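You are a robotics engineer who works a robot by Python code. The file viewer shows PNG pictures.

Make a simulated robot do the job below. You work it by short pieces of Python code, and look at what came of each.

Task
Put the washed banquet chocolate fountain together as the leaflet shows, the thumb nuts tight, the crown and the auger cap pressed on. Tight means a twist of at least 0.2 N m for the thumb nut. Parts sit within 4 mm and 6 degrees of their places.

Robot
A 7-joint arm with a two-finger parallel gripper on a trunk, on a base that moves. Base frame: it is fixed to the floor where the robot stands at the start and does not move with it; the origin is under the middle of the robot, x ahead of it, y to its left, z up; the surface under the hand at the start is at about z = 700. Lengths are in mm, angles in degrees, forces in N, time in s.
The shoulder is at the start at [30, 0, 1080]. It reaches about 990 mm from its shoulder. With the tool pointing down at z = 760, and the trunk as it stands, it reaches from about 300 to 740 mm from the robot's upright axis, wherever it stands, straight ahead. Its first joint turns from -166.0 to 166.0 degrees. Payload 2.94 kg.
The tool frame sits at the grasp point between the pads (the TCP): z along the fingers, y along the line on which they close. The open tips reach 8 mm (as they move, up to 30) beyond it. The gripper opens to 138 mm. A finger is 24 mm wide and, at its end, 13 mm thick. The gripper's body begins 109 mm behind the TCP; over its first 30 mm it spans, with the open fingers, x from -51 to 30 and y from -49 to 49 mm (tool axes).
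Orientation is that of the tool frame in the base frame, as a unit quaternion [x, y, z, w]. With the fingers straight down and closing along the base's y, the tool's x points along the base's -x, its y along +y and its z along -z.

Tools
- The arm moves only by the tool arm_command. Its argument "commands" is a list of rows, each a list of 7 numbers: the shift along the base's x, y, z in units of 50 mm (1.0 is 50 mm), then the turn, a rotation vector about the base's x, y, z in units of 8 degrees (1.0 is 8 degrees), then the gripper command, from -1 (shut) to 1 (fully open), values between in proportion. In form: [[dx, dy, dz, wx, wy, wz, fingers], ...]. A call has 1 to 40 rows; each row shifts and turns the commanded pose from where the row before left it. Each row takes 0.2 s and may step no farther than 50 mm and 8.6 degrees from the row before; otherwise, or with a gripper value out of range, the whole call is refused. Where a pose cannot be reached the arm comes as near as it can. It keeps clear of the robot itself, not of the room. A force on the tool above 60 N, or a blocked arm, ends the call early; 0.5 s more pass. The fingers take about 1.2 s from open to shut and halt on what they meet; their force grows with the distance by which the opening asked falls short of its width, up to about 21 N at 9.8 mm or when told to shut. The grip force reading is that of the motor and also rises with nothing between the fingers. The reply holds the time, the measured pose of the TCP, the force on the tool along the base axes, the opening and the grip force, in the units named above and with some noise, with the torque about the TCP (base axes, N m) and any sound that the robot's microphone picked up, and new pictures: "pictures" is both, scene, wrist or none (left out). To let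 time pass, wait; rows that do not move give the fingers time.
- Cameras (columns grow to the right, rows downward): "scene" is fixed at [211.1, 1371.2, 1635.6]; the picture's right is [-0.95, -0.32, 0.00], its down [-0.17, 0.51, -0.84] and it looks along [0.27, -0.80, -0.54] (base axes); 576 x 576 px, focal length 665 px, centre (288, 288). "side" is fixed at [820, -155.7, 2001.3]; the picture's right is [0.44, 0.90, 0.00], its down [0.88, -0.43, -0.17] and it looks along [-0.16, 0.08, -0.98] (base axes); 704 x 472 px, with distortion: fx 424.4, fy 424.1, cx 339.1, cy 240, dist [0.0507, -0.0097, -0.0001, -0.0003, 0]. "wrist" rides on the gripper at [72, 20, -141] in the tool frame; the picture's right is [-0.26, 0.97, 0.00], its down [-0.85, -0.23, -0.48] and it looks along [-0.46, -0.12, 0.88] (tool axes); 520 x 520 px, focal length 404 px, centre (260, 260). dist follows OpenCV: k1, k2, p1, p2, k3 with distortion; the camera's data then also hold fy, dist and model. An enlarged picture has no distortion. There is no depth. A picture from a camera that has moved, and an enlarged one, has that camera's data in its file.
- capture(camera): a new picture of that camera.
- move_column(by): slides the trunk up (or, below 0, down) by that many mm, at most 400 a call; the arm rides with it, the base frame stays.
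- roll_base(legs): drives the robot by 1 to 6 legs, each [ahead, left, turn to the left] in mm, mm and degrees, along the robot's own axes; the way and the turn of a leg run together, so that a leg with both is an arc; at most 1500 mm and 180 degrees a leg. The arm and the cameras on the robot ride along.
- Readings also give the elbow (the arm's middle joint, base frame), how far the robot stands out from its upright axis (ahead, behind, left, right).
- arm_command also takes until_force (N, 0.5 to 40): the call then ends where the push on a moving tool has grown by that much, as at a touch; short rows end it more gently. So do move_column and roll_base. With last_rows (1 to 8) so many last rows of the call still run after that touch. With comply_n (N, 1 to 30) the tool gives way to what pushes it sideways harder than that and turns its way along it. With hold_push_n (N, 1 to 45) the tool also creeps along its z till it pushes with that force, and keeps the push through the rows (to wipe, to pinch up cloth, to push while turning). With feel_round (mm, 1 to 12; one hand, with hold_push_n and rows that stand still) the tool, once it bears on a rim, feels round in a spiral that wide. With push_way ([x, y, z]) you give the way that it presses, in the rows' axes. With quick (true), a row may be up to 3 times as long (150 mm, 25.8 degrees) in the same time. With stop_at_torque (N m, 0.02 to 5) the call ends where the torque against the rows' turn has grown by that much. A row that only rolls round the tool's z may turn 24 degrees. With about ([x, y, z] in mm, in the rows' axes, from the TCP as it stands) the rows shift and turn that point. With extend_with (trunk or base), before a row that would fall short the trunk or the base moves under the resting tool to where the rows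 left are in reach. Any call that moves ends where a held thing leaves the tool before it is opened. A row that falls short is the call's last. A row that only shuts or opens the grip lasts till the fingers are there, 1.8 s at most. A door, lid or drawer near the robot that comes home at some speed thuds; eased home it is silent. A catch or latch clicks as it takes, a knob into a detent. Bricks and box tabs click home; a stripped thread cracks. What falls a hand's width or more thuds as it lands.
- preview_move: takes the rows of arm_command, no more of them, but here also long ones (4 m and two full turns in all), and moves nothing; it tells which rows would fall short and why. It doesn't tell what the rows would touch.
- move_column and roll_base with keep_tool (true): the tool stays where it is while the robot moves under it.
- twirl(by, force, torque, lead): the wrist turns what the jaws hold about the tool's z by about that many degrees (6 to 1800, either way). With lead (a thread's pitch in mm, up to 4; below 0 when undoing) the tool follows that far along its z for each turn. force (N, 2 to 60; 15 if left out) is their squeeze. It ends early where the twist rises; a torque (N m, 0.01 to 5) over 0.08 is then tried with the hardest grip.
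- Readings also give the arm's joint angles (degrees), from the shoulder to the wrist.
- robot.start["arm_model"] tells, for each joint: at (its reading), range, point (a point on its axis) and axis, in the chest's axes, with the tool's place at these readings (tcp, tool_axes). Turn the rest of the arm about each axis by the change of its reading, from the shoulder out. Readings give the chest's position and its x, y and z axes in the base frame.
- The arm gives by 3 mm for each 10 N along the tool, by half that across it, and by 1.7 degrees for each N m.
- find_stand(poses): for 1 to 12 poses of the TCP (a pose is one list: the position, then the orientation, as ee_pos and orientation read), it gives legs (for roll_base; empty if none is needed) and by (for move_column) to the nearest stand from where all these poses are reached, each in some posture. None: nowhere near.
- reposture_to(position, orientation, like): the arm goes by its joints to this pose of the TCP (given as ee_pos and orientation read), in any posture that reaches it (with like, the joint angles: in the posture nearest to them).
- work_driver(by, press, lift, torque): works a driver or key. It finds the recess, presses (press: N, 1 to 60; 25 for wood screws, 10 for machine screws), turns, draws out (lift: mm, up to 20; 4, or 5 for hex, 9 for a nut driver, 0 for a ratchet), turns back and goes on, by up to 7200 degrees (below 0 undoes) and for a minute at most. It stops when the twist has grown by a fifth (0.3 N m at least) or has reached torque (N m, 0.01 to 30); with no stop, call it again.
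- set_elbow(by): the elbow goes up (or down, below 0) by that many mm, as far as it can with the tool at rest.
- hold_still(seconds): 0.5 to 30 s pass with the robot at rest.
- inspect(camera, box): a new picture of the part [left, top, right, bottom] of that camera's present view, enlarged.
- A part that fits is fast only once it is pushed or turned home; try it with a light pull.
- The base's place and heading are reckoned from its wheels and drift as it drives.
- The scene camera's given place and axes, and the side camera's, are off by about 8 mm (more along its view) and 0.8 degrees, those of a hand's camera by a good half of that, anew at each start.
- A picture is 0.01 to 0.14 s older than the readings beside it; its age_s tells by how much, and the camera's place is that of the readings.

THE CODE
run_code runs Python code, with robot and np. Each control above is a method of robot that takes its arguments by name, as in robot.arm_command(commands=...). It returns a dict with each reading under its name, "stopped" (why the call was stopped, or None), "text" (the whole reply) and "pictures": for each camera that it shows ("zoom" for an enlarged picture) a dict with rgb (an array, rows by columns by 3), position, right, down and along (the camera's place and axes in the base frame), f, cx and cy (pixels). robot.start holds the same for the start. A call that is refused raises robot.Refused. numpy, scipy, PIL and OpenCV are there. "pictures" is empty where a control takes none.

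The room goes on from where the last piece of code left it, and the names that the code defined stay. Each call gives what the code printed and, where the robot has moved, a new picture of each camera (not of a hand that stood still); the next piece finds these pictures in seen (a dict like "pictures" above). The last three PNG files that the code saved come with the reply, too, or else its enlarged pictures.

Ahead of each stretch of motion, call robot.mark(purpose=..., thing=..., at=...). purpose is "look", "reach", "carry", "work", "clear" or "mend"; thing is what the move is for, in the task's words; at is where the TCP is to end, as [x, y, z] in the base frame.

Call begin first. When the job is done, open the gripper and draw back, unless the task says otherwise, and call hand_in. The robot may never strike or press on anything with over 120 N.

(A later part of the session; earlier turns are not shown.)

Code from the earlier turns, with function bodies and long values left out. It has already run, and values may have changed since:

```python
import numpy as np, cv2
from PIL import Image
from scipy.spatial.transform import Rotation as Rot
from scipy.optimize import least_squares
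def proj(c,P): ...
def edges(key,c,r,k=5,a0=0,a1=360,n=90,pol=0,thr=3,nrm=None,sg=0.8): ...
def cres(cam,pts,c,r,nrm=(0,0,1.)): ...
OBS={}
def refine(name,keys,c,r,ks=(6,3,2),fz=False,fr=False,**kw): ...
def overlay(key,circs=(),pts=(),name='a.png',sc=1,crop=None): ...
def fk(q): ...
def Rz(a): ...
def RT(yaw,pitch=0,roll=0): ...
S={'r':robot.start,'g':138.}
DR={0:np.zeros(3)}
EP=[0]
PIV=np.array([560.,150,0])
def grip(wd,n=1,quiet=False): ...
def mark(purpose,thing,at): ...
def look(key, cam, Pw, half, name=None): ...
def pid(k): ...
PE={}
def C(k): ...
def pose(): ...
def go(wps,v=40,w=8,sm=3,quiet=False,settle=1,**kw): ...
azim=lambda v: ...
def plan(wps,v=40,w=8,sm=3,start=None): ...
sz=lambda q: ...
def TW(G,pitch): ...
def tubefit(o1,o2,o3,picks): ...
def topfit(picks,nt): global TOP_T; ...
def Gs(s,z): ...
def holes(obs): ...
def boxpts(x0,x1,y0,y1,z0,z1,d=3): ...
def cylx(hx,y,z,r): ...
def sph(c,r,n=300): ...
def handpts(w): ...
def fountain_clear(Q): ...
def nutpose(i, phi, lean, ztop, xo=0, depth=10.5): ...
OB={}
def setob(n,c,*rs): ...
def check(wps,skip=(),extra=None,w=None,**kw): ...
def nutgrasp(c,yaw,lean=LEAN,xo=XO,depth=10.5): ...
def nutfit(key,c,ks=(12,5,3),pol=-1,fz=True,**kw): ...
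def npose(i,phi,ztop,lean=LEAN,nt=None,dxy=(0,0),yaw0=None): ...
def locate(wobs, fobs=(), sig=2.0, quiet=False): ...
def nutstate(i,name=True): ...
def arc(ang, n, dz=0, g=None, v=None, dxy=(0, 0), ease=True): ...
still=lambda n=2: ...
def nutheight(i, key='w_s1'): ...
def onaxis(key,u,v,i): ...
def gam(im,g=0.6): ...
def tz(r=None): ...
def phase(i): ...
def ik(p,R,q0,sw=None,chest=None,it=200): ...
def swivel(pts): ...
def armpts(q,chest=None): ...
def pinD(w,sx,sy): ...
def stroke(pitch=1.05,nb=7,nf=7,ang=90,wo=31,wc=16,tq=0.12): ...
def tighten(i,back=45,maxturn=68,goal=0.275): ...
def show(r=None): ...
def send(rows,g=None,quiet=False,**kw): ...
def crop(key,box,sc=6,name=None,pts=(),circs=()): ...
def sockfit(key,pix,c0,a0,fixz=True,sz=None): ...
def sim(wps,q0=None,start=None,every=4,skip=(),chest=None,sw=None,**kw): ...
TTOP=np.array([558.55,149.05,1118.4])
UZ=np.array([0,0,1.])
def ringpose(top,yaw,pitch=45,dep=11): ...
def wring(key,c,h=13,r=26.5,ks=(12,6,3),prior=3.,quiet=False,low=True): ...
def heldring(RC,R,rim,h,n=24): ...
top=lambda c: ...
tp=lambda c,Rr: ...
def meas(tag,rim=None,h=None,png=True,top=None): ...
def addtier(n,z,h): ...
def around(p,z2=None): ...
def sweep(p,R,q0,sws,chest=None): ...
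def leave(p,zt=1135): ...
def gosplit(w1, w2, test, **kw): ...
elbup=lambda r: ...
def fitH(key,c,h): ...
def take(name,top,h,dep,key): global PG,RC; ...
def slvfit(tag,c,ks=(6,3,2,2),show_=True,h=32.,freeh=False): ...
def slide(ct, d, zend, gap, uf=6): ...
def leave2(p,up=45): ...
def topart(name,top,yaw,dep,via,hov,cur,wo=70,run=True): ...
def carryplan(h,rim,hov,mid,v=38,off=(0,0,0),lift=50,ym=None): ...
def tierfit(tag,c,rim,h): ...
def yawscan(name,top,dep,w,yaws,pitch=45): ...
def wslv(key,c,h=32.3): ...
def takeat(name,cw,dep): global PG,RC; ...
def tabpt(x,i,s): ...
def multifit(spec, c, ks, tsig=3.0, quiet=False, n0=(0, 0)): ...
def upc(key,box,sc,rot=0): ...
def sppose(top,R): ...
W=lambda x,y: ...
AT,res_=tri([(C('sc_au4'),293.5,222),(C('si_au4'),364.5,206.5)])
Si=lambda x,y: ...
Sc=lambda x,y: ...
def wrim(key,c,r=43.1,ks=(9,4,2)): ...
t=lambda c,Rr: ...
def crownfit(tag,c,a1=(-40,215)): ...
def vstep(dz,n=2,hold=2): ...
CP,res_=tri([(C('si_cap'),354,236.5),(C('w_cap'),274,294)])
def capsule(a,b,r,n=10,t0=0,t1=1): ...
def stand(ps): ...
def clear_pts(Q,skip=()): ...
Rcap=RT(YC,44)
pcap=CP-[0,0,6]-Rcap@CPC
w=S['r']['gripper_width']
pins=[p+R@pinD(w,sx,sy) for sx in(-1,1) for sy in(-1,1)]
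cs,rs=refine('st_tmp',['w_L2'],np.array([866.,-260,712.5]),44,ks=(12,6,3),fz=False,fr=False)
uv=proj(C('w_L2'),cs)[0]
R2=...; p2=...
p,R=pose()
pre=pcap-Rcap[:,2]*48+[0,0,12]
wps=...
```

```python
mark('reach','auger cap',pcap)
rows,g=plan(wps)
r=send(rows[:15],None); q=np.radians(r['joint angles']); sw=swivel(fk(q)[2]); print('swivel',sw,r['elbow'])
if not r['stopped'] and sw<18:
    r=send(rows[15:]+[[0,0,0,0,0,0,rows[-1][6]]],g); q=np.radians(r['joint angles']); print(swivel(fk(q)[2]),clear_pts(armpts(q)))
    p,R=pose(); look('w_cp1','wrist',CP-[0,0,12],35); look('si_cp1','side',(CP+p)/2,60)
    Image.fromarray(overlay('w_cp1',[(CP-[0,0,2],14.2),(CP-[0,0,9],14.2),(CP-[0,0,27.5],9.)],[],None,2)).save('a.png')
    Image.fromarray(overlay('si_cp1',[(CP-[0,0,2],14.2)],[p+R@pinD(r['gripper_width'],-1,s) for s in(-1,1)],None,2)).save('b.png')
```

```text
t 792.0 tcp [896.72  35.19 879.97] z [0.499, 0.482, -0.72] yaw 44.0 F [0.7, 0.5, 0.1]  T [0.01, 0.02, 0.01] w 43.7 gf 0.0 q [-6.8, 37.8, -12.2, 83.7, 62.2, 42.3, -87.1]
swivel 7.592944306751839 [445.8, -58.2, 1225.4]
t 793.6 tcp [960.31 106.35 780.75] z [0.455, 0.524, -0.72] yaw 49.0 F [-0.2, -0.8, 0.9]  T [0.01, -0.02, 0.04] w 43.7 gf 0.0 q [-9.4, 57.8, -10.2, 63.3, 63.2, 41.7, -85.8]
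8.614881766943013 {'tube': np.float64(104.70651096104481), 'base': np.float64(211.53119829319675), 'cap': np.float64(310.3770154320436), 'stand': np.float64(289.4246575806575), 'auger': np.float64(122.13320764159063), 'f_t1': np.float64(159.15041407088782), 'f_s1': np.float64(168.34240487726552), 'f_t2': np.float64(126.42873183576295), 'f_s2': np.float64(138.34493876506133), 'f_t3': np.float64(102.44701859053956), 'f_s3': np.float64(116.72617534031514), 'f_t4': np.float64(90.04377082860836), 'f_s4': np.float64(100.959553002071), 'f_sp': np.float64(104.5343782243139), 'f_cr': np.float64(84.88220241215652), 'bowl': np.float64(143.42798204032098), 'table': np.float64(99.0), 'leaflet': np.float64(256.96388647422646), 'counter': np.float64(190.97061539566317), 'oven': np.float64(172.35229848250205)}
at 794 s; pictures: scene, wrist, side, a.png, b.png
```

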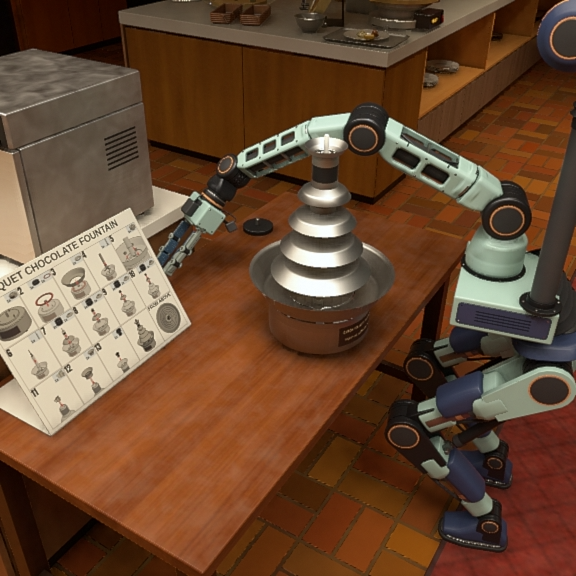

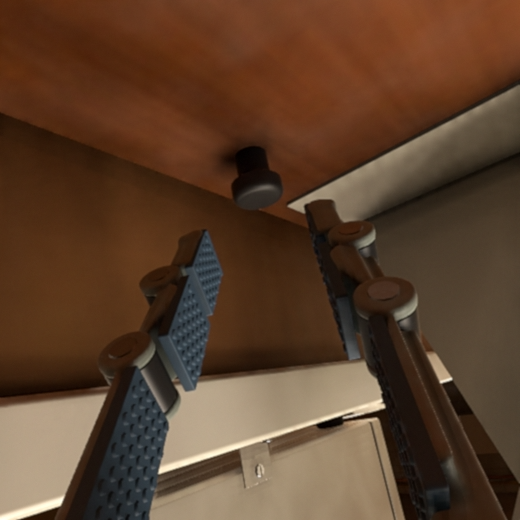

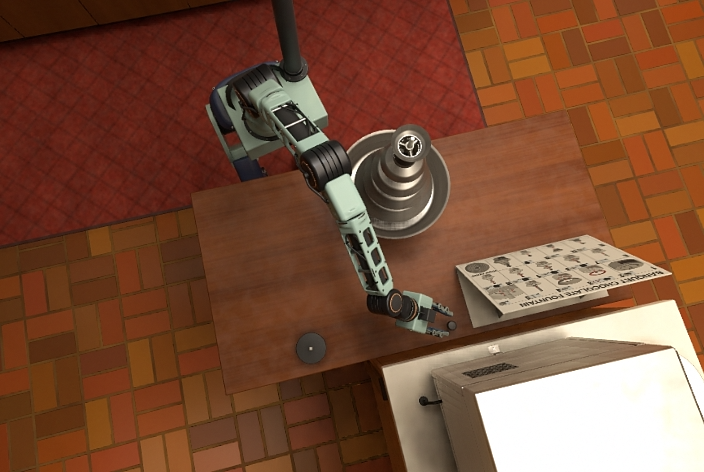

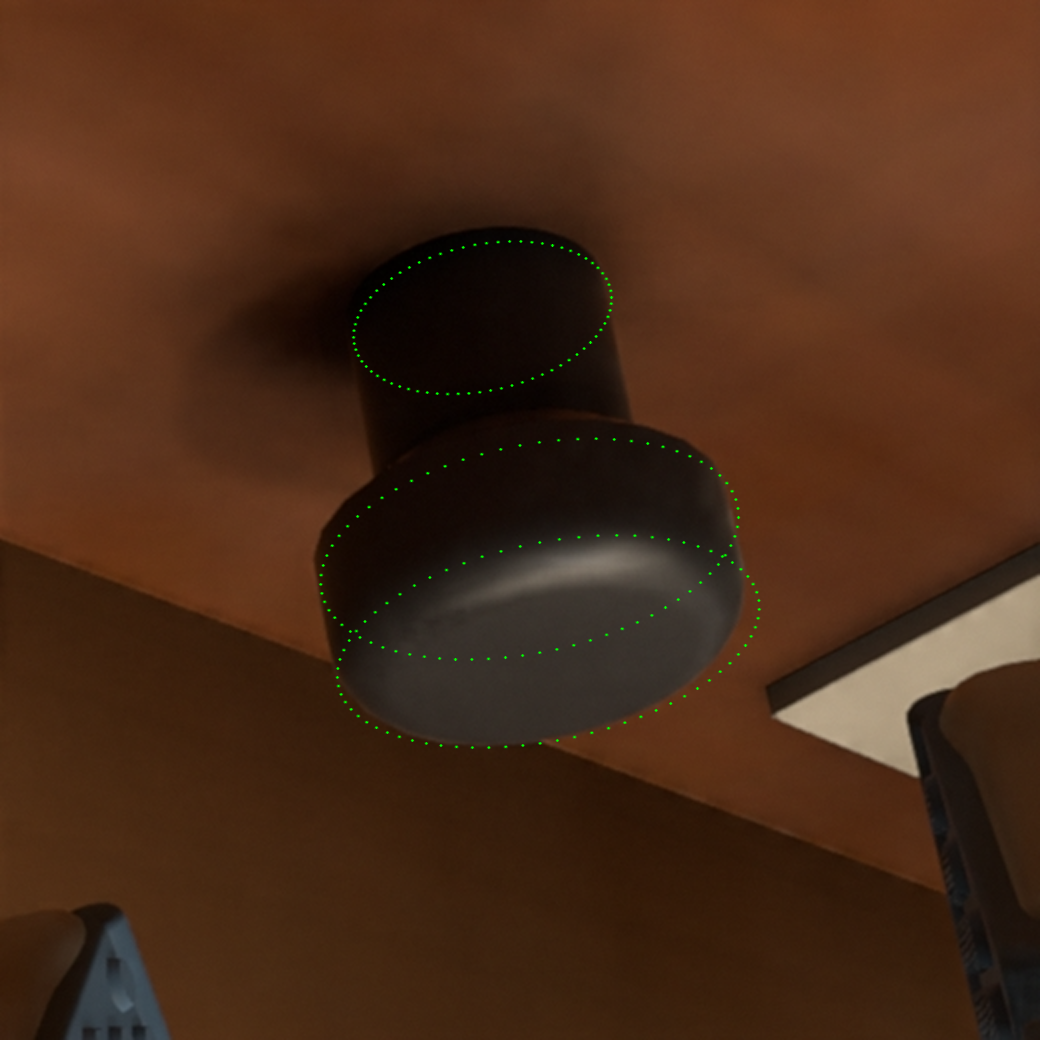

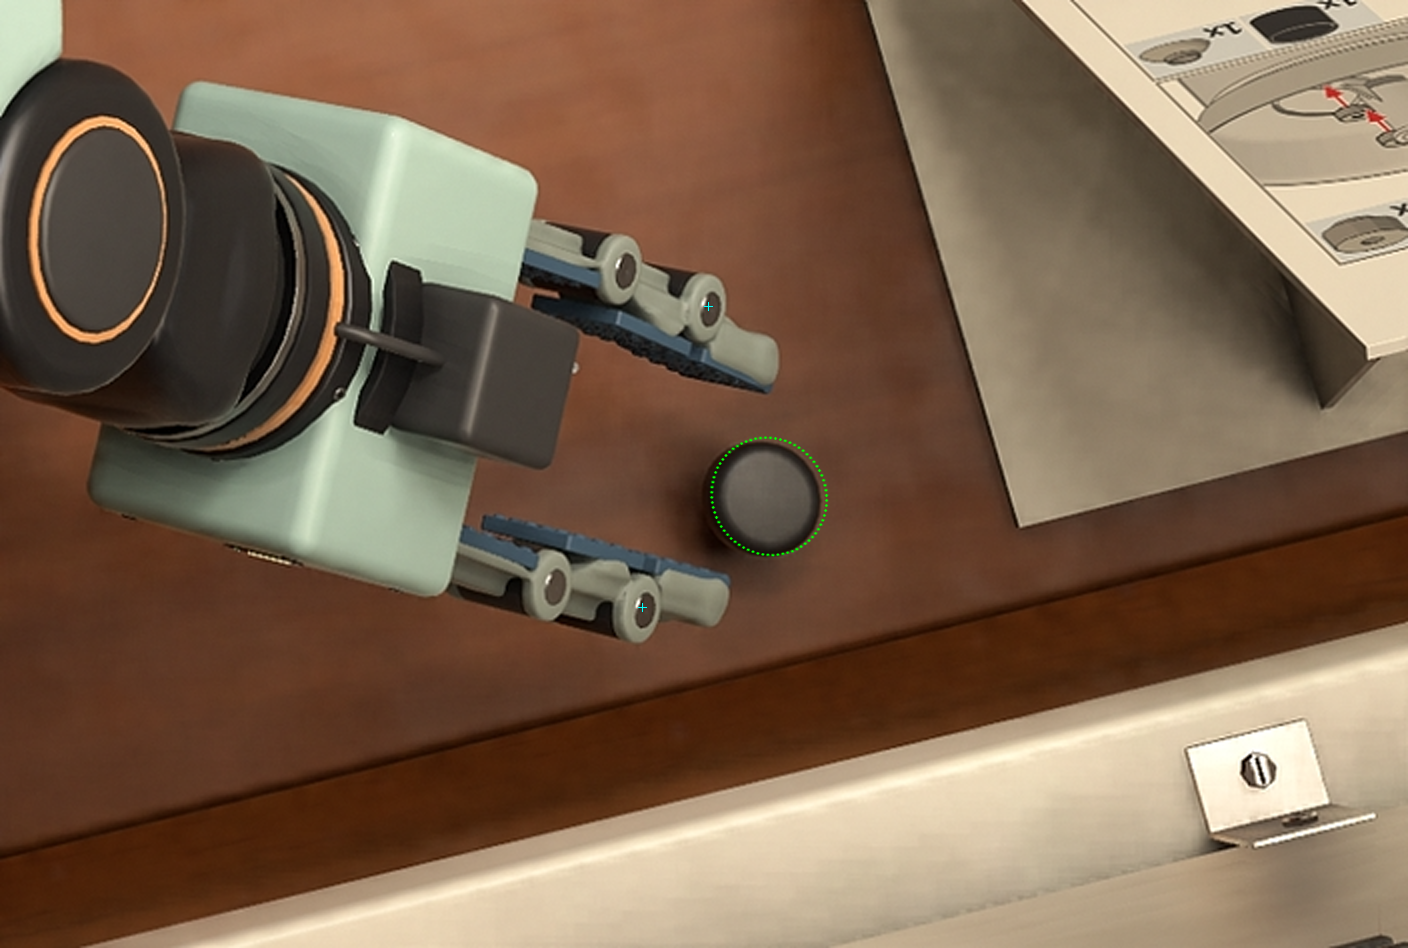

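```python
cw=C('w_cp1'); a=azim(CP-cw['position'])
def capfit(c,hs=(3,10,28),rs=(14,9),wk='w_cp1',sk='si_cp1'):
    x=np.r_[c,hs[1],hs[2],rs]
    for k in (10,5,3):
        c=x[:3]
        E1=np.vstack([edges(wk,c-[0,0,x[3]],x[5],k=k,a0=a+95,a1=a+265,n=50,thr=1)]); E2=edges(wk,c-[0,0,x[4]],x[6],k=k,a0=a+130,a1=a+265,n=40,thr=1)
        E3=edges(wk,c-[0,0,.9],x[5]-.9,k=k,a0=a-50,a1=a+50,n=40,thr=1); E4=edges(sk,c-[0,0,5],x[5],k=min(k,3),n=60,thr=1.5)
        f=lambda x:np.r_[cres(C(wk),E1,x[:3]-[0,0,x[3]],x[5],UZ),cres(C(wk),E2,x[:3]-[0,0,x[4]],x[6],UZ),cres(C(wk),E3,x[:3]-[0,0,.9],x[5]-.9,UZ),cres(C(sk),E4,x[:3]-[0,0,5],x[5]+.2,UZ)]
        s=least_squares(f,x,loss='cauchy',f_scale=.7); x=s.x
    print(x,np.median(abs(s.fun)),len(E1),len(E2),len(E3),len(E4)); return x
xc=capfit(CP-[0,0,.5])
c=xc[:3]
Image.fromarray(overlay('w_cp1',[(c-[0,0,.9],xc[5]-.9),(c-[0,0,3],xc[5]),(c-[0,0,xc[3]],xc[5]),(c-[0,0,xc[4]],xc[6])],[],None,2)).save('a.png')
```

```text
[990.4  140.9  726.58   9.89  27.95  13.92   9.01] 0.309927132401716 41 37 40 50
at 794 s; pictures: a.png
```

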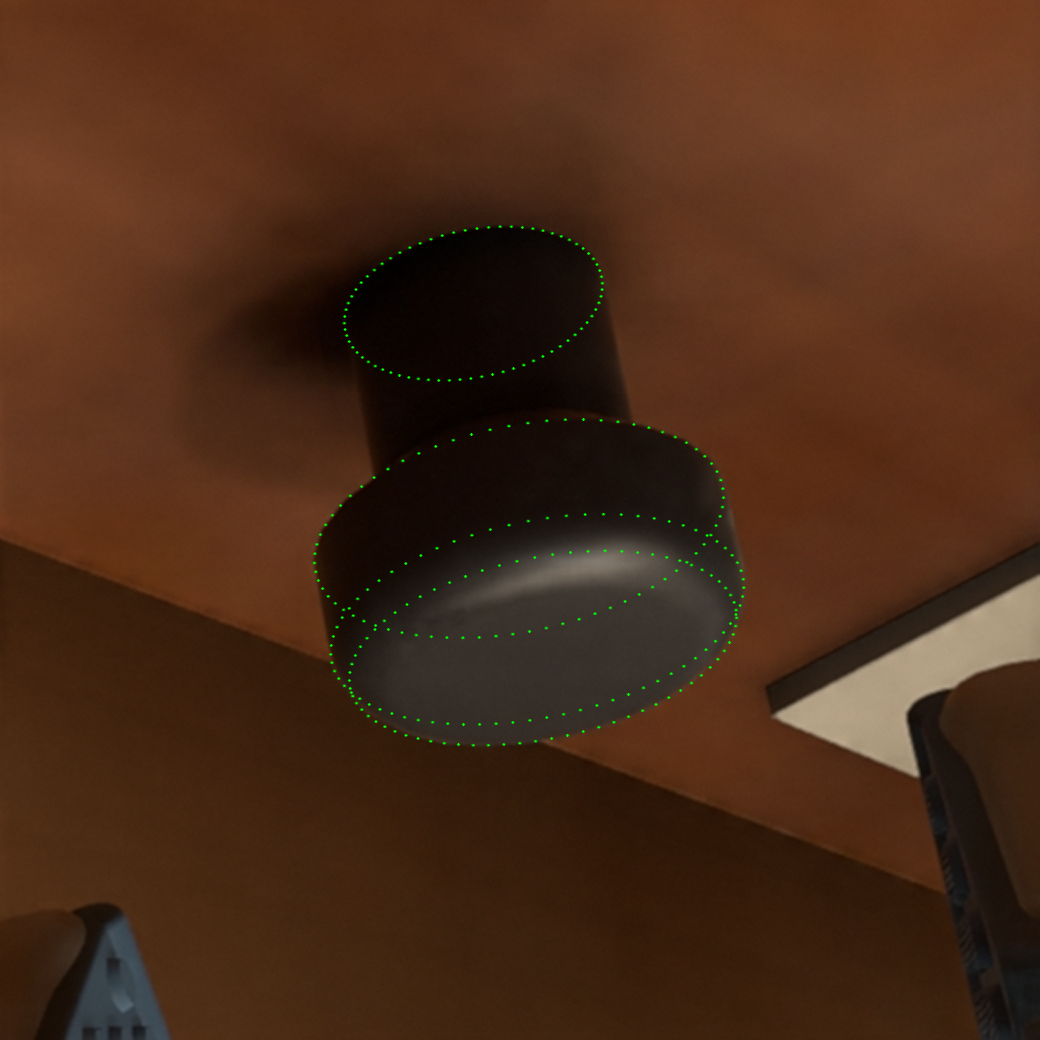

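```python
CP2=xc[:3].copy(); p,R=pose(); CPC=np.array([0,0,16.5]); pcap=CP2-[0,0,6.2]-Rcap@CPC
wps=[(pcap-Rcap[:,2]*10+[0,0,2],Rcap,40,18),(pcap,Rcap,40,8)]
check(wps,skip=('cap',)); mark('reach','auger cap',pcap)
go(wps); print(clear_pts(armpts(np.radians(S['r']['joint angles'])))['f_t4'])
p,R=pose(); look('w_cp2','wrist',CP2-[0,0,12],35); look('si_cp2','side',CP2,40)
cw=C('w_cp2'); a=azim(CP2-cw['position'])
x2=capfit(CP2,wk='w_cp2',sk='si_cp2'); c=x2[:3]; print('grasp pt in tool',R.T@(c-[0,0,6.2]-p))
Image.fromarray(overlay('w_cp2',[(c-[0,0,.9],13.1),(c-[0,0,10],14),(c-[0,0,28],9)],[],None,2)).save('a.png')
Image.fromarray(overlay('si_cp2',[(c-[0,0,5],14)],[p+R@pinD(S['r']['gripper_width'],-1,s) for s in(-1,1)],None,2)).save('b.png')
```

```text
7 rows [(4.7, 'table', 'tip', 6), (13.5, 'counter', 'tip', 6), (36.1, 'leaflet', 'tip', 6), (39.5, 'oven', 'tip', 6)] | every row is in reach
t 795.2 tcp [983.37 131.26 733.37] z [0.454, 0.524, -0.721] yaw 49.0 F [-0.3, -0.2, -0.5]  T [-0.01, 0.02, 0.01] w 39.6 gf 0.0 q [-10.5, 66.8, -9.8, 53.2, 62.3, 40.5, -82.4]
61.07483274359454
[990.62 139.59 727.31  10.28  28.41  13.89   8.86] 0.39338370650070975 46 36 40 51
grasp pt in tool [ 0.54 -0.03 16.49]
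at 795 s; pictures: scene, wrist, side, a.png, b.png
```

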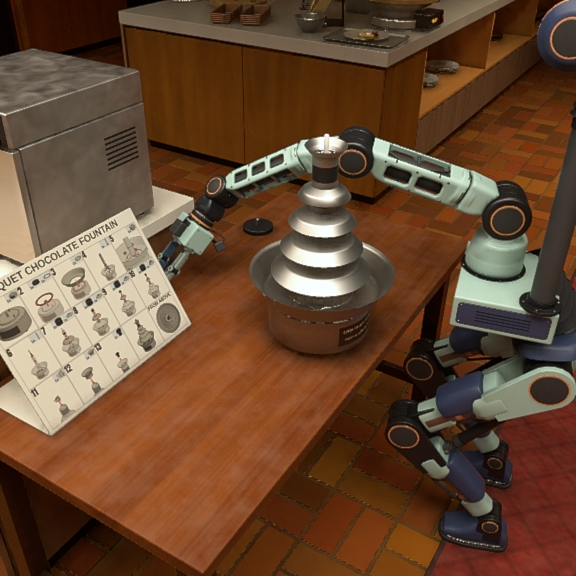

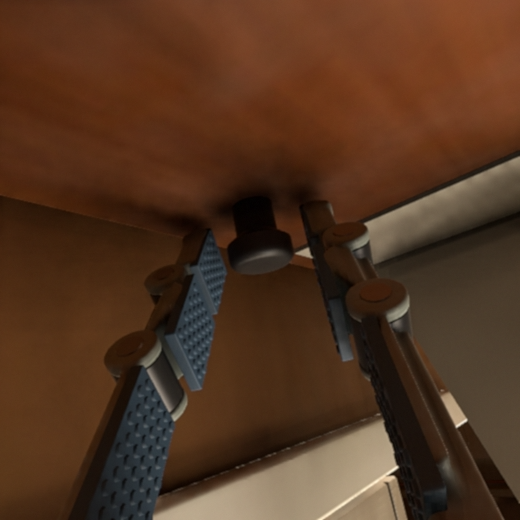

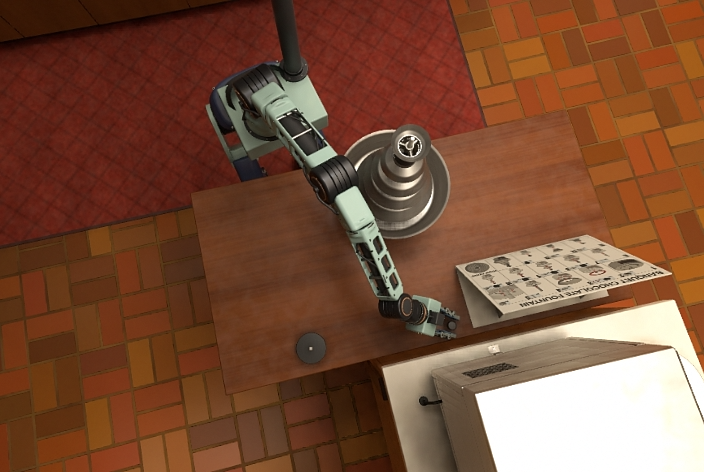

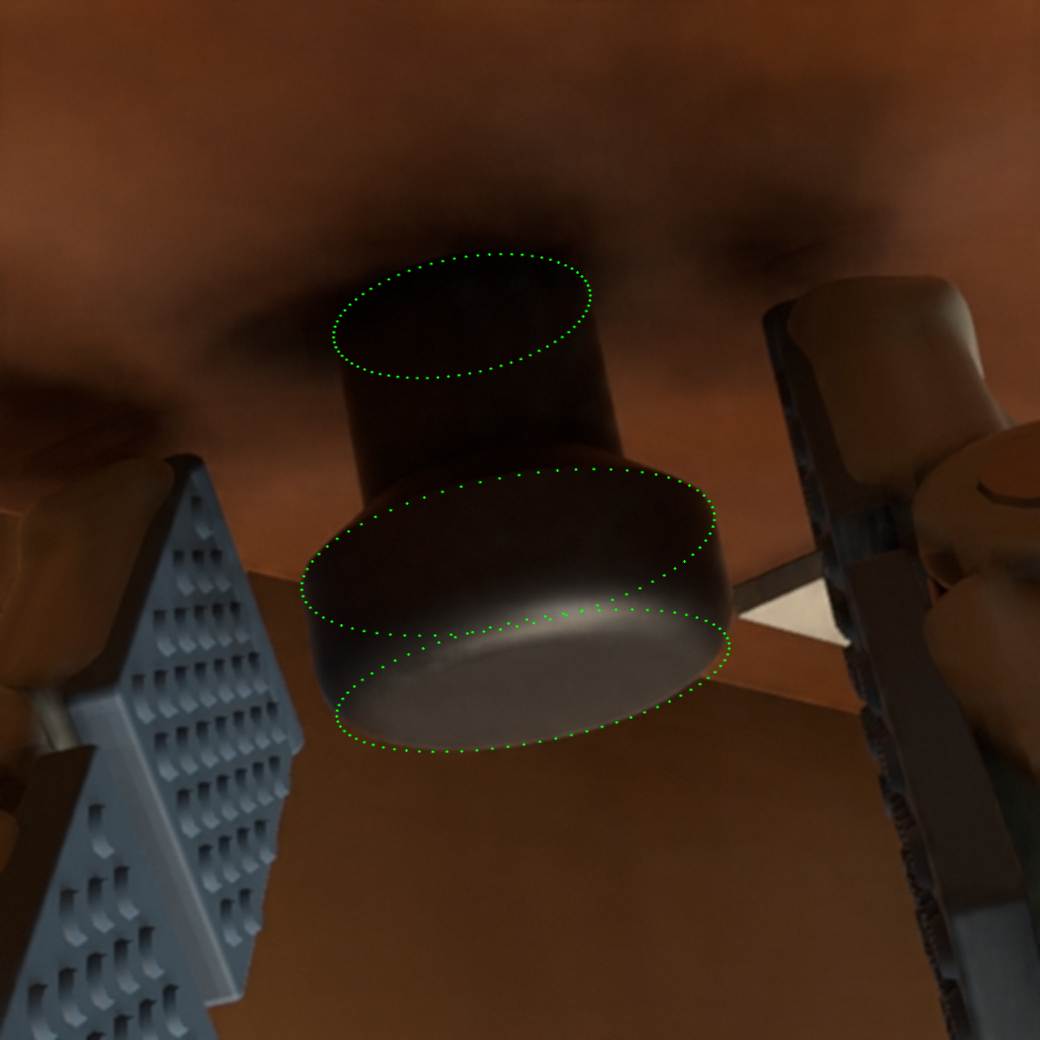

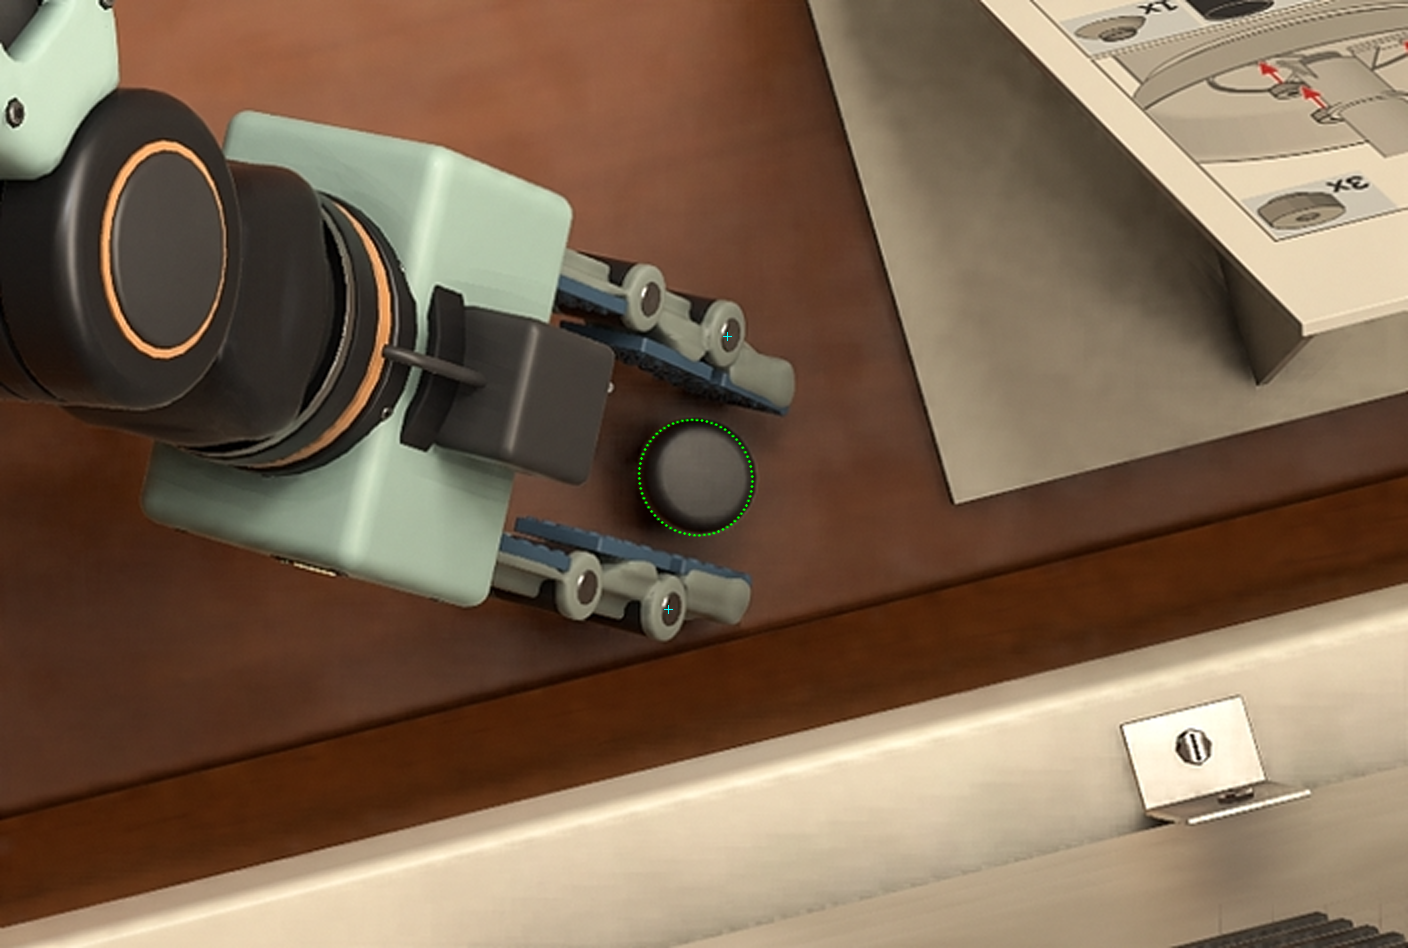

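```python
r=grip(13)
print(r['gripper_width'],r['grip_force'])
if 23<r['gripper_width']<30:
    p,R=pose(); mark('carry','auger cap',AT+[0,0,25])
    go([(p+[-2,-2,20],None,None,8)])
    p,R=pose(); RCc=R.T@np.array([0,0,6.2])+[.5,0,16.5]; c=p+R@RCc
    look('w_cp3','wrist',c-[0,0,12],35); look('si_cp3','side',c,40)
    Image.fromarray(overlay('w_cp3',[(c-[0,0,.9],13.1),(c-[0,0,10],14),(c-[0,0,28],9)],[],None,2)).save('a.png')
```

```text
t 796.0 tcp [983.3  131.19 733.3 ] z [0.454, 0.524, -0.721] yaw 49.0 F [-0.2, 0.2, 0.0] [-0.28, 0.45, 0.08] T [0.03, -0.02, 0.02] w 27.6 gf 20.4 q [-10.5, 66.8, -9.8, 53.2, 62.3, 40.5, -82.4]
27.6 20.4
t 797.4 tcp [982.1  130.71 752.31] z [0.454, 0.524, -0.721] yaw 49.0 F [0.4, -0.2, -0.4]  T [-0.02, -0.01, 0.0] w 27.6 gf 20.4 q [-10.7, 64.8, -10.2, 54.0, 61.4, 41.4, -81.1]
at 797 s; pictures: scene, wrist, side, a.png
```

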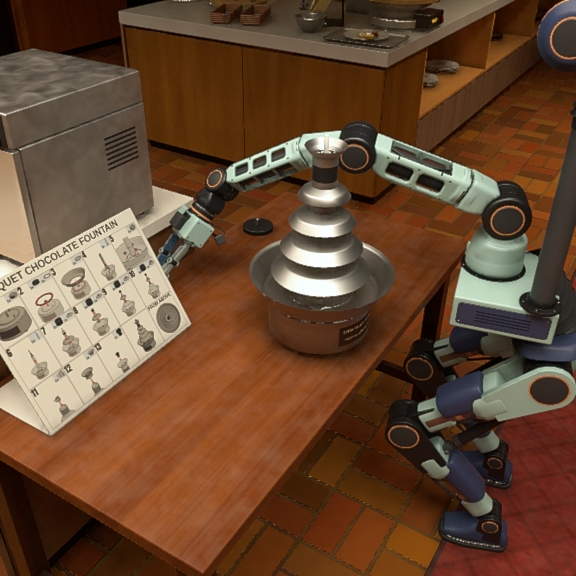

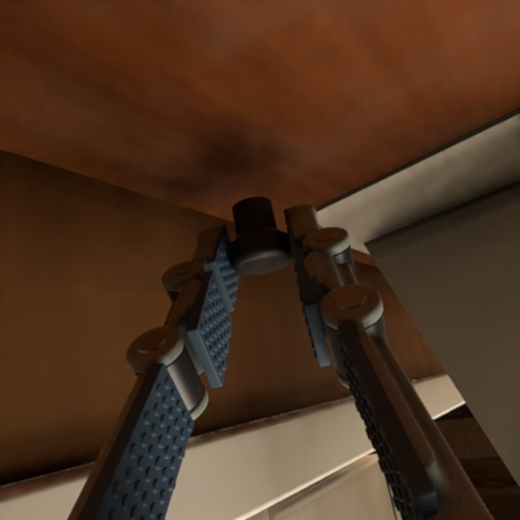

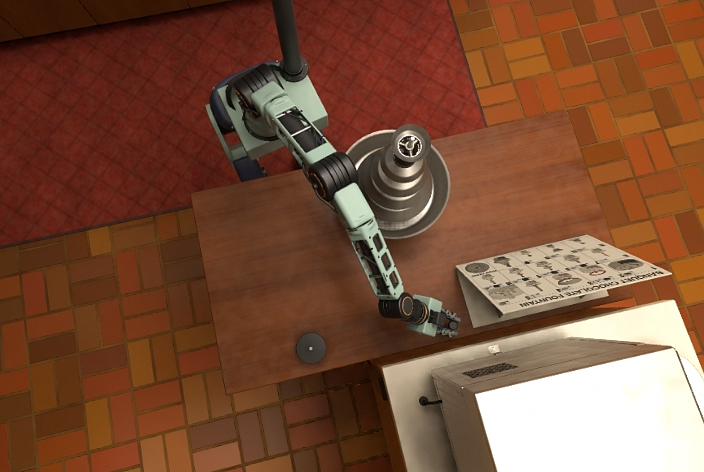

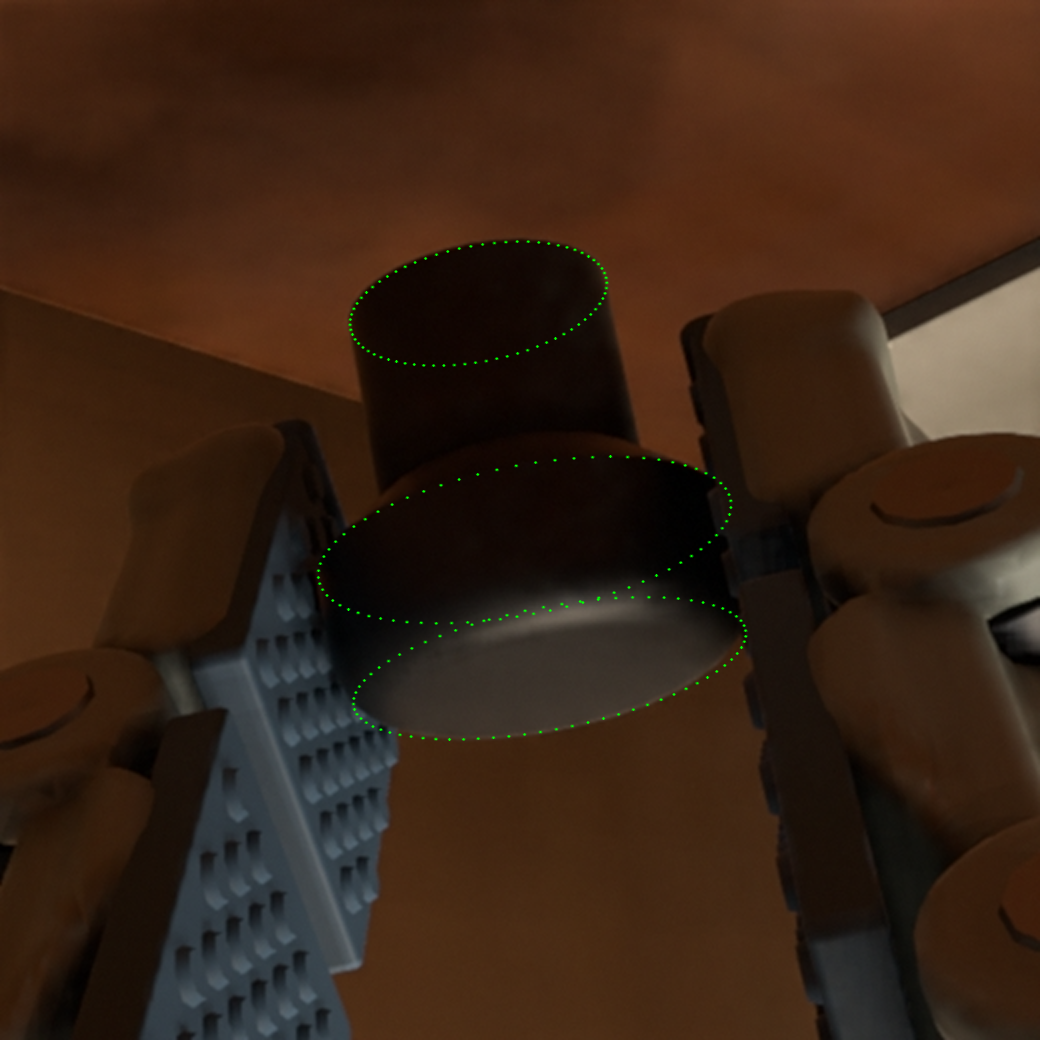

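```python
p,R=pose(); RC=RCc.copy(); AX=R.T@UZ
OB.pop('cap',None)
held=np.vstack([RC+ (R.T@np.array([9*np.cos(t),9*np.sin(t),-28])) for t in np.linspace(0,6.28,24)])
def carry(yaw):
    Rf=Rz(yaw-49)@R; ph=AT+[0,0,28+9]-Rf@RC
    return [(p+[-12,-14,45],None,None,22),([880,70,980],Rz((yaw-49)*.3)@R,None,42),([720,105,1215],Rz((yaw-49)*.7)@R,None,42),(ph+[15,-3,22],Rf,None,35),(ph,Rf,None,12)],ph,Rf
for yaw in (49,70,85):
    wps,ph,Rf=carry(yaw); print('yaw',yaw); check(wps,extra=held,w=28); sim(wps,every=3)
```

```text
yaw 49
23 rows [(8.4, 'auger', 'held', 22), (20.6, 'counter', 'tip', 0), (25.0, 'table', 'held', 0), (29.7, 'f_cr', 'held', 22)] | every row is in reach
0 [980. 129. 759.] q [-11.  64. -10.  55.  61.  42. -81.] e 0.0 dq 1 sw 9 elbow [ 532.  -26. 1089.] wrist [857. -14. 955.] f_t4 68
3 [955. 109. 826.] q [-10.  53. -11.  64.  60.  44. -81.] e 0.0 dq 5 sw 9 elbow [ 504.  -33. 1149.] wrist [ 832.  -33. 1022.] f_cr 86
6 [903.  82. 934.] q [-11.  37. -14.  75.  56.  49. -78.] e 0.0 dq 5 sw 9 elbow [ 441.  -43. 1226.] wrist [ 779.  -61. 1130.] table 99
9 [ 840.   79. 1039.] q [-15.  23. -18.  81.  49.  55. -70.] e 0.0 dq 5 sw 8 elbow [ 368.  -48. 1279.] wrist [ 716.  -64. 1235.] table 99
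12 [ 770.   94. 1141.] q [-20.  11. -19.  81.  39.  62. -57.] e 0.0 dq 5 sw 5 elbow [ 296.  -58. 1308.] wrist [ 647.  -49. 1337.] table 99
15 [ 691.  111. 1216.] q [-24.  -0. -17.  81.  30.  67. -45.] e 0.0 dq 4 sw -0 elbow [ 231.  -78. 1321.] wrist [ 568.  -32. 1412.] table 99
18 [ 593.  132. 1228.] q [-26. -14.  -8.  92.  21.  65. -34.] e 0.0 dq 4 sw -4 elbow [ 150. -112. 1318.] wrist [ 470.  -11. 1424.] table 99
21 [ 553.  140. 1213.] q [-26. -21.  -5. 100.  20.  62. -31.] e 0.0 dq 2 sw -3 elbow [ 116. -126. 1310.] wrist [ 429.   -3. 1409.] table 99
22 [ 551.  141. 1210.] q [-26. -21.  -4. 101.  20.  62. -31.] e 0.0 dq 1 sw -3 elbow [ 113. -127. 1309.] wrist [ 427.   -2. 1406.] table 99
yaw 70
23 rows [(8.4, 'auger', 'held', 22), (20.6, 'counter', 'tip', 0), (25.0, 'table', 'held', 0), (29.7, 'f_cr', 'held', 22)] | every row is in reach
0 [980. 129. 759.] q [-11.  64. -10.  55.  61.  42. -81.] e 0.0 dq 1 sw 9 elbow [ 532.  -26. 1089.] wrist [857. -14. 955.] f_t4 68
3 [956. 110. 826.] q [-10.  54. -11.  63.  60.  45. -82.] e 0.0 dq 4 sw 9 elbow [ 506.  -35. 1146.] wrist [ 835.  -35. 1022.] f_cr 86
6 [903.  82. 933.] q [ -9.  40. -13.  71.  56.  54. -81.] e 0.0 dq 4 sw 9 elbow [ 452.  -50. 1217.] wrist [ 792.  -70. 1129.] table 99
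9 [ 841.   79. 1038.] q [-10.  27. -15.  75.  50.  63. -77.] e 0.0 dq 4 sw 8 elbow [ 390.  -56. 1266.] wrist [ 739.  -80. 1233.] table 99
12 [ 772.   94. 1139.] q [-13.  16. -16.  73.  45.  72. -69.] e 0.0 dq 3 sw 6 elbow [ 331.  -61. 1297.] wrist [ 680.  -71. 1335.] table 99
15 [ 694.  110. 1215.] q [-16.   7. -15.  73.  41.  80. -63.] e 0.0 dq 4 sw 3 elbow [ 276.  -69. 1314.] wrist [ 614.  -60. 1411.] table 99
18 [ 596.  130. 1228.] q [-19.  -6. -11.  85.  37.  79. -61.] e 0.0 dq 4 sw -2 elbow [ 195.  -90. 1322.] wrist [ 528.  -46. 1424.] table 99
21 [ 556.  138. 1213.] q [-20. -13.  -9.  93.  36.  76. -61.] e 0.0 dq 2 sw -3 elbow [ 158. -102. 1319.] wrist [ 492.  -39. 1409.] table 99
22 [ 554.  138. 1210.] q [-20. -13.  -9.  94.  36.  76. -61.] e 0.0 dq 1 sw -4 elbow [ 155. -103. 1319.] wrist [ 490.  -39. 1406.] table 99
yaw 85
23 rows [(8.4, 'auger', 'held', 22), (20.6, 'counter', 'tip', 0), (24.9, 'table', 'held', 0), (29.7, 'f_cr', 'held', 22)] | every row is in reach
0 [980. 129. 759.] q [-11.  64. -10.  55.  61.  42. -81.] e 0.0 dq 1 sw 9 elbow [ 532.  -26. 1089.] wrist [857. -14. 955.] f_t4 68
3 [956. 110. 825.] q [-10.  54. -11.  63.  60.  46. -82.] e 0.0 dq 4 sw 9 elbow [ 507.  -36. 1144.] wrist [ 837.  -37. 1021.] f_cr 87
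6 [904.  82. 932.] q [ -8.  41. -13.  69.  55.  57. -83.] e 0.0 dq 4 sw 9 elbow [ 460.  -54. 1209.] wrist [ 801.  -76. 1128.] table 99
9 [ 842.   78. 1036.] q [ -8.  30. -14.  70.  51.  69. -81.] e 0.0 dq 4 sw 7 elbow [ 407.  -62. 1255.] wrist [ 757.  -90. 1232.] table 99
12 [ 773.   93. 1138.] q [ -9.  21. -13.  67.  47.  80. -76.] e 0.0 dq 4 sw 6 elbow [ 359.  -65. 1284.] wrist [ 707.  -83. 1334.] table 99
15 [ 695.  110. 1215.] q [-10.  14. -12.  64.  46.  90. -72.] e 0.0 dq 3 sw 4 elbow [ 315.  -68. 1303.] wrist [ 650.  -73. 1411.] table 99
18 [ 599.  130. 1228.] q [-13.   1. -10.  77.  43.  91. -74.] e 0.0 dq 4 sw 0 elbow [ 241.  -78. 1320.] wrist [ 576.  -58. 1424.] table 99
21 [ 559.  137. 1213.] q [-14.  -5.  -8.  86.  42.  89. -76.] e 0.0 dq 2 sw -1 elbow [ 204.  -86. 1322.] wrist [ 543.  -50. 1409.] table 99
22 [ 557.  138. 1210.] q [-15.  -5.  -8.  87.  42.  88. -76.] e 0.0 dq 1 sw -1 elbow [ 201.  -86. 1322.] wrist [ 541.  -50. 1406.] table 99
at 797 s; pictures: scene, wrist, side
```

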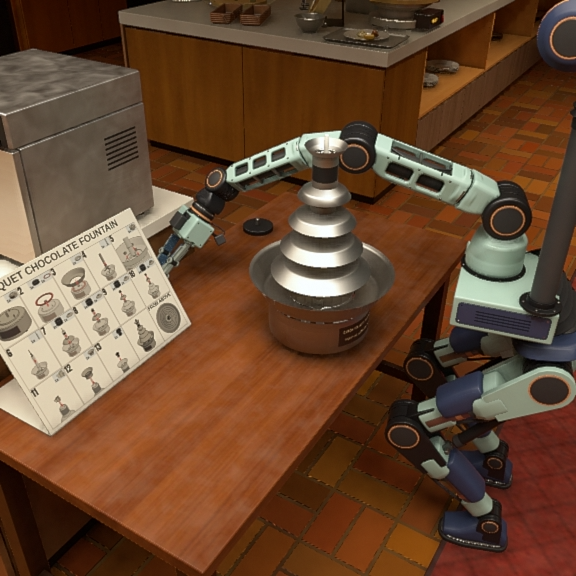

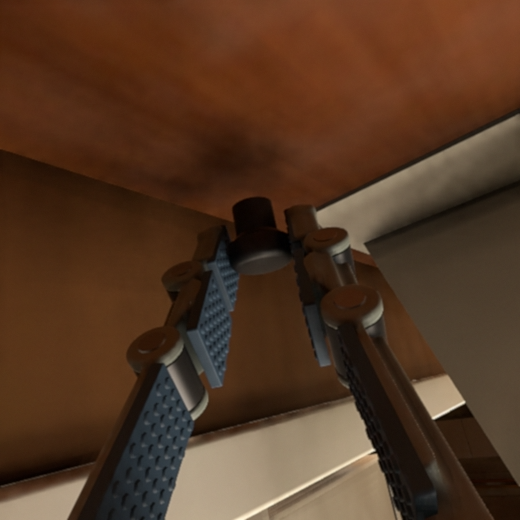

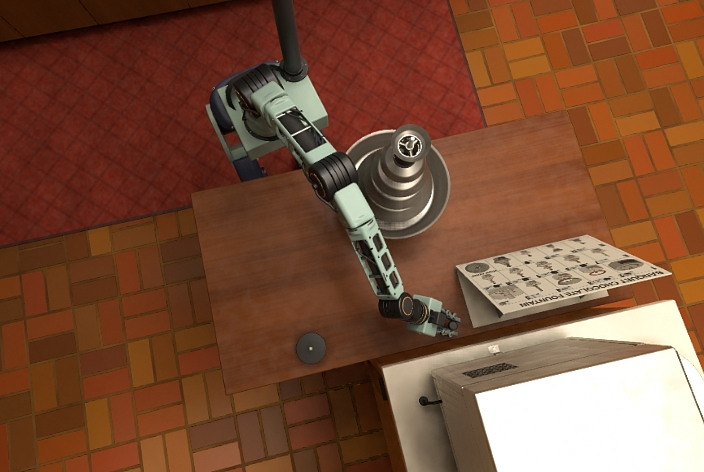

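```python
wps,ph,Rf=carry(76)
mark('carry','auger cap',ph-[0,0,9])
go(wps,settle=2)
p,R=pose(); c=p+R@RC; print(c-AT,R@AX)
def capshots(t):
    p,R=pose(); c=p+R@RC
    look('sc_k'+t,'scene',AT+[0,0,12],30); look('si_k'+t,'side',AT+[0,0,15],30); look('w_k'+t,'wrist',AT+[0,0,10],38)
    return c
def capov(t,c,n=UZ,at=None):
    at=AT if at is None else at
    cs=[(c-n*.9,13.1,n),(c-n*10,14,n),(c-n*28,9,n),(at-[0,0,1.2],5)]
    Image.fromarray(overlay('sc_k'+t,cs,[],None,4,[170,170,406,406])).save('a.png')
    Image.fromarray(overlay('si_k'+t,cs+[(np.r_[TTOP[:2],1145.6],43)],[],None,3,[190,80,514,400])).save('b.png')
    Image.fromarray(overlay('w_k'+t,cs,[],None,2)).save('c.png')
c=capshots('1'); capov('1',c)
```

```text
t 803.0 tcp [ 554.72  137.49 1210.12] z [0.165, 0.673, -0.721] yaw 76.2 F [0.2, 0.2, 0.8] [-0.37, -0.38, -0.19] T [-0.04, -0.02, 0.02] w 27.6 gf 21.0 q [-37.8, -11.2, -24.8, 91.7, 34.6, 78.5, -64.7]
[-0.57 -0.67 37.34] [-0.  0.  1.]
at 803 s; pictures: scene, wrist, side, a.png, b.png, c.png
```

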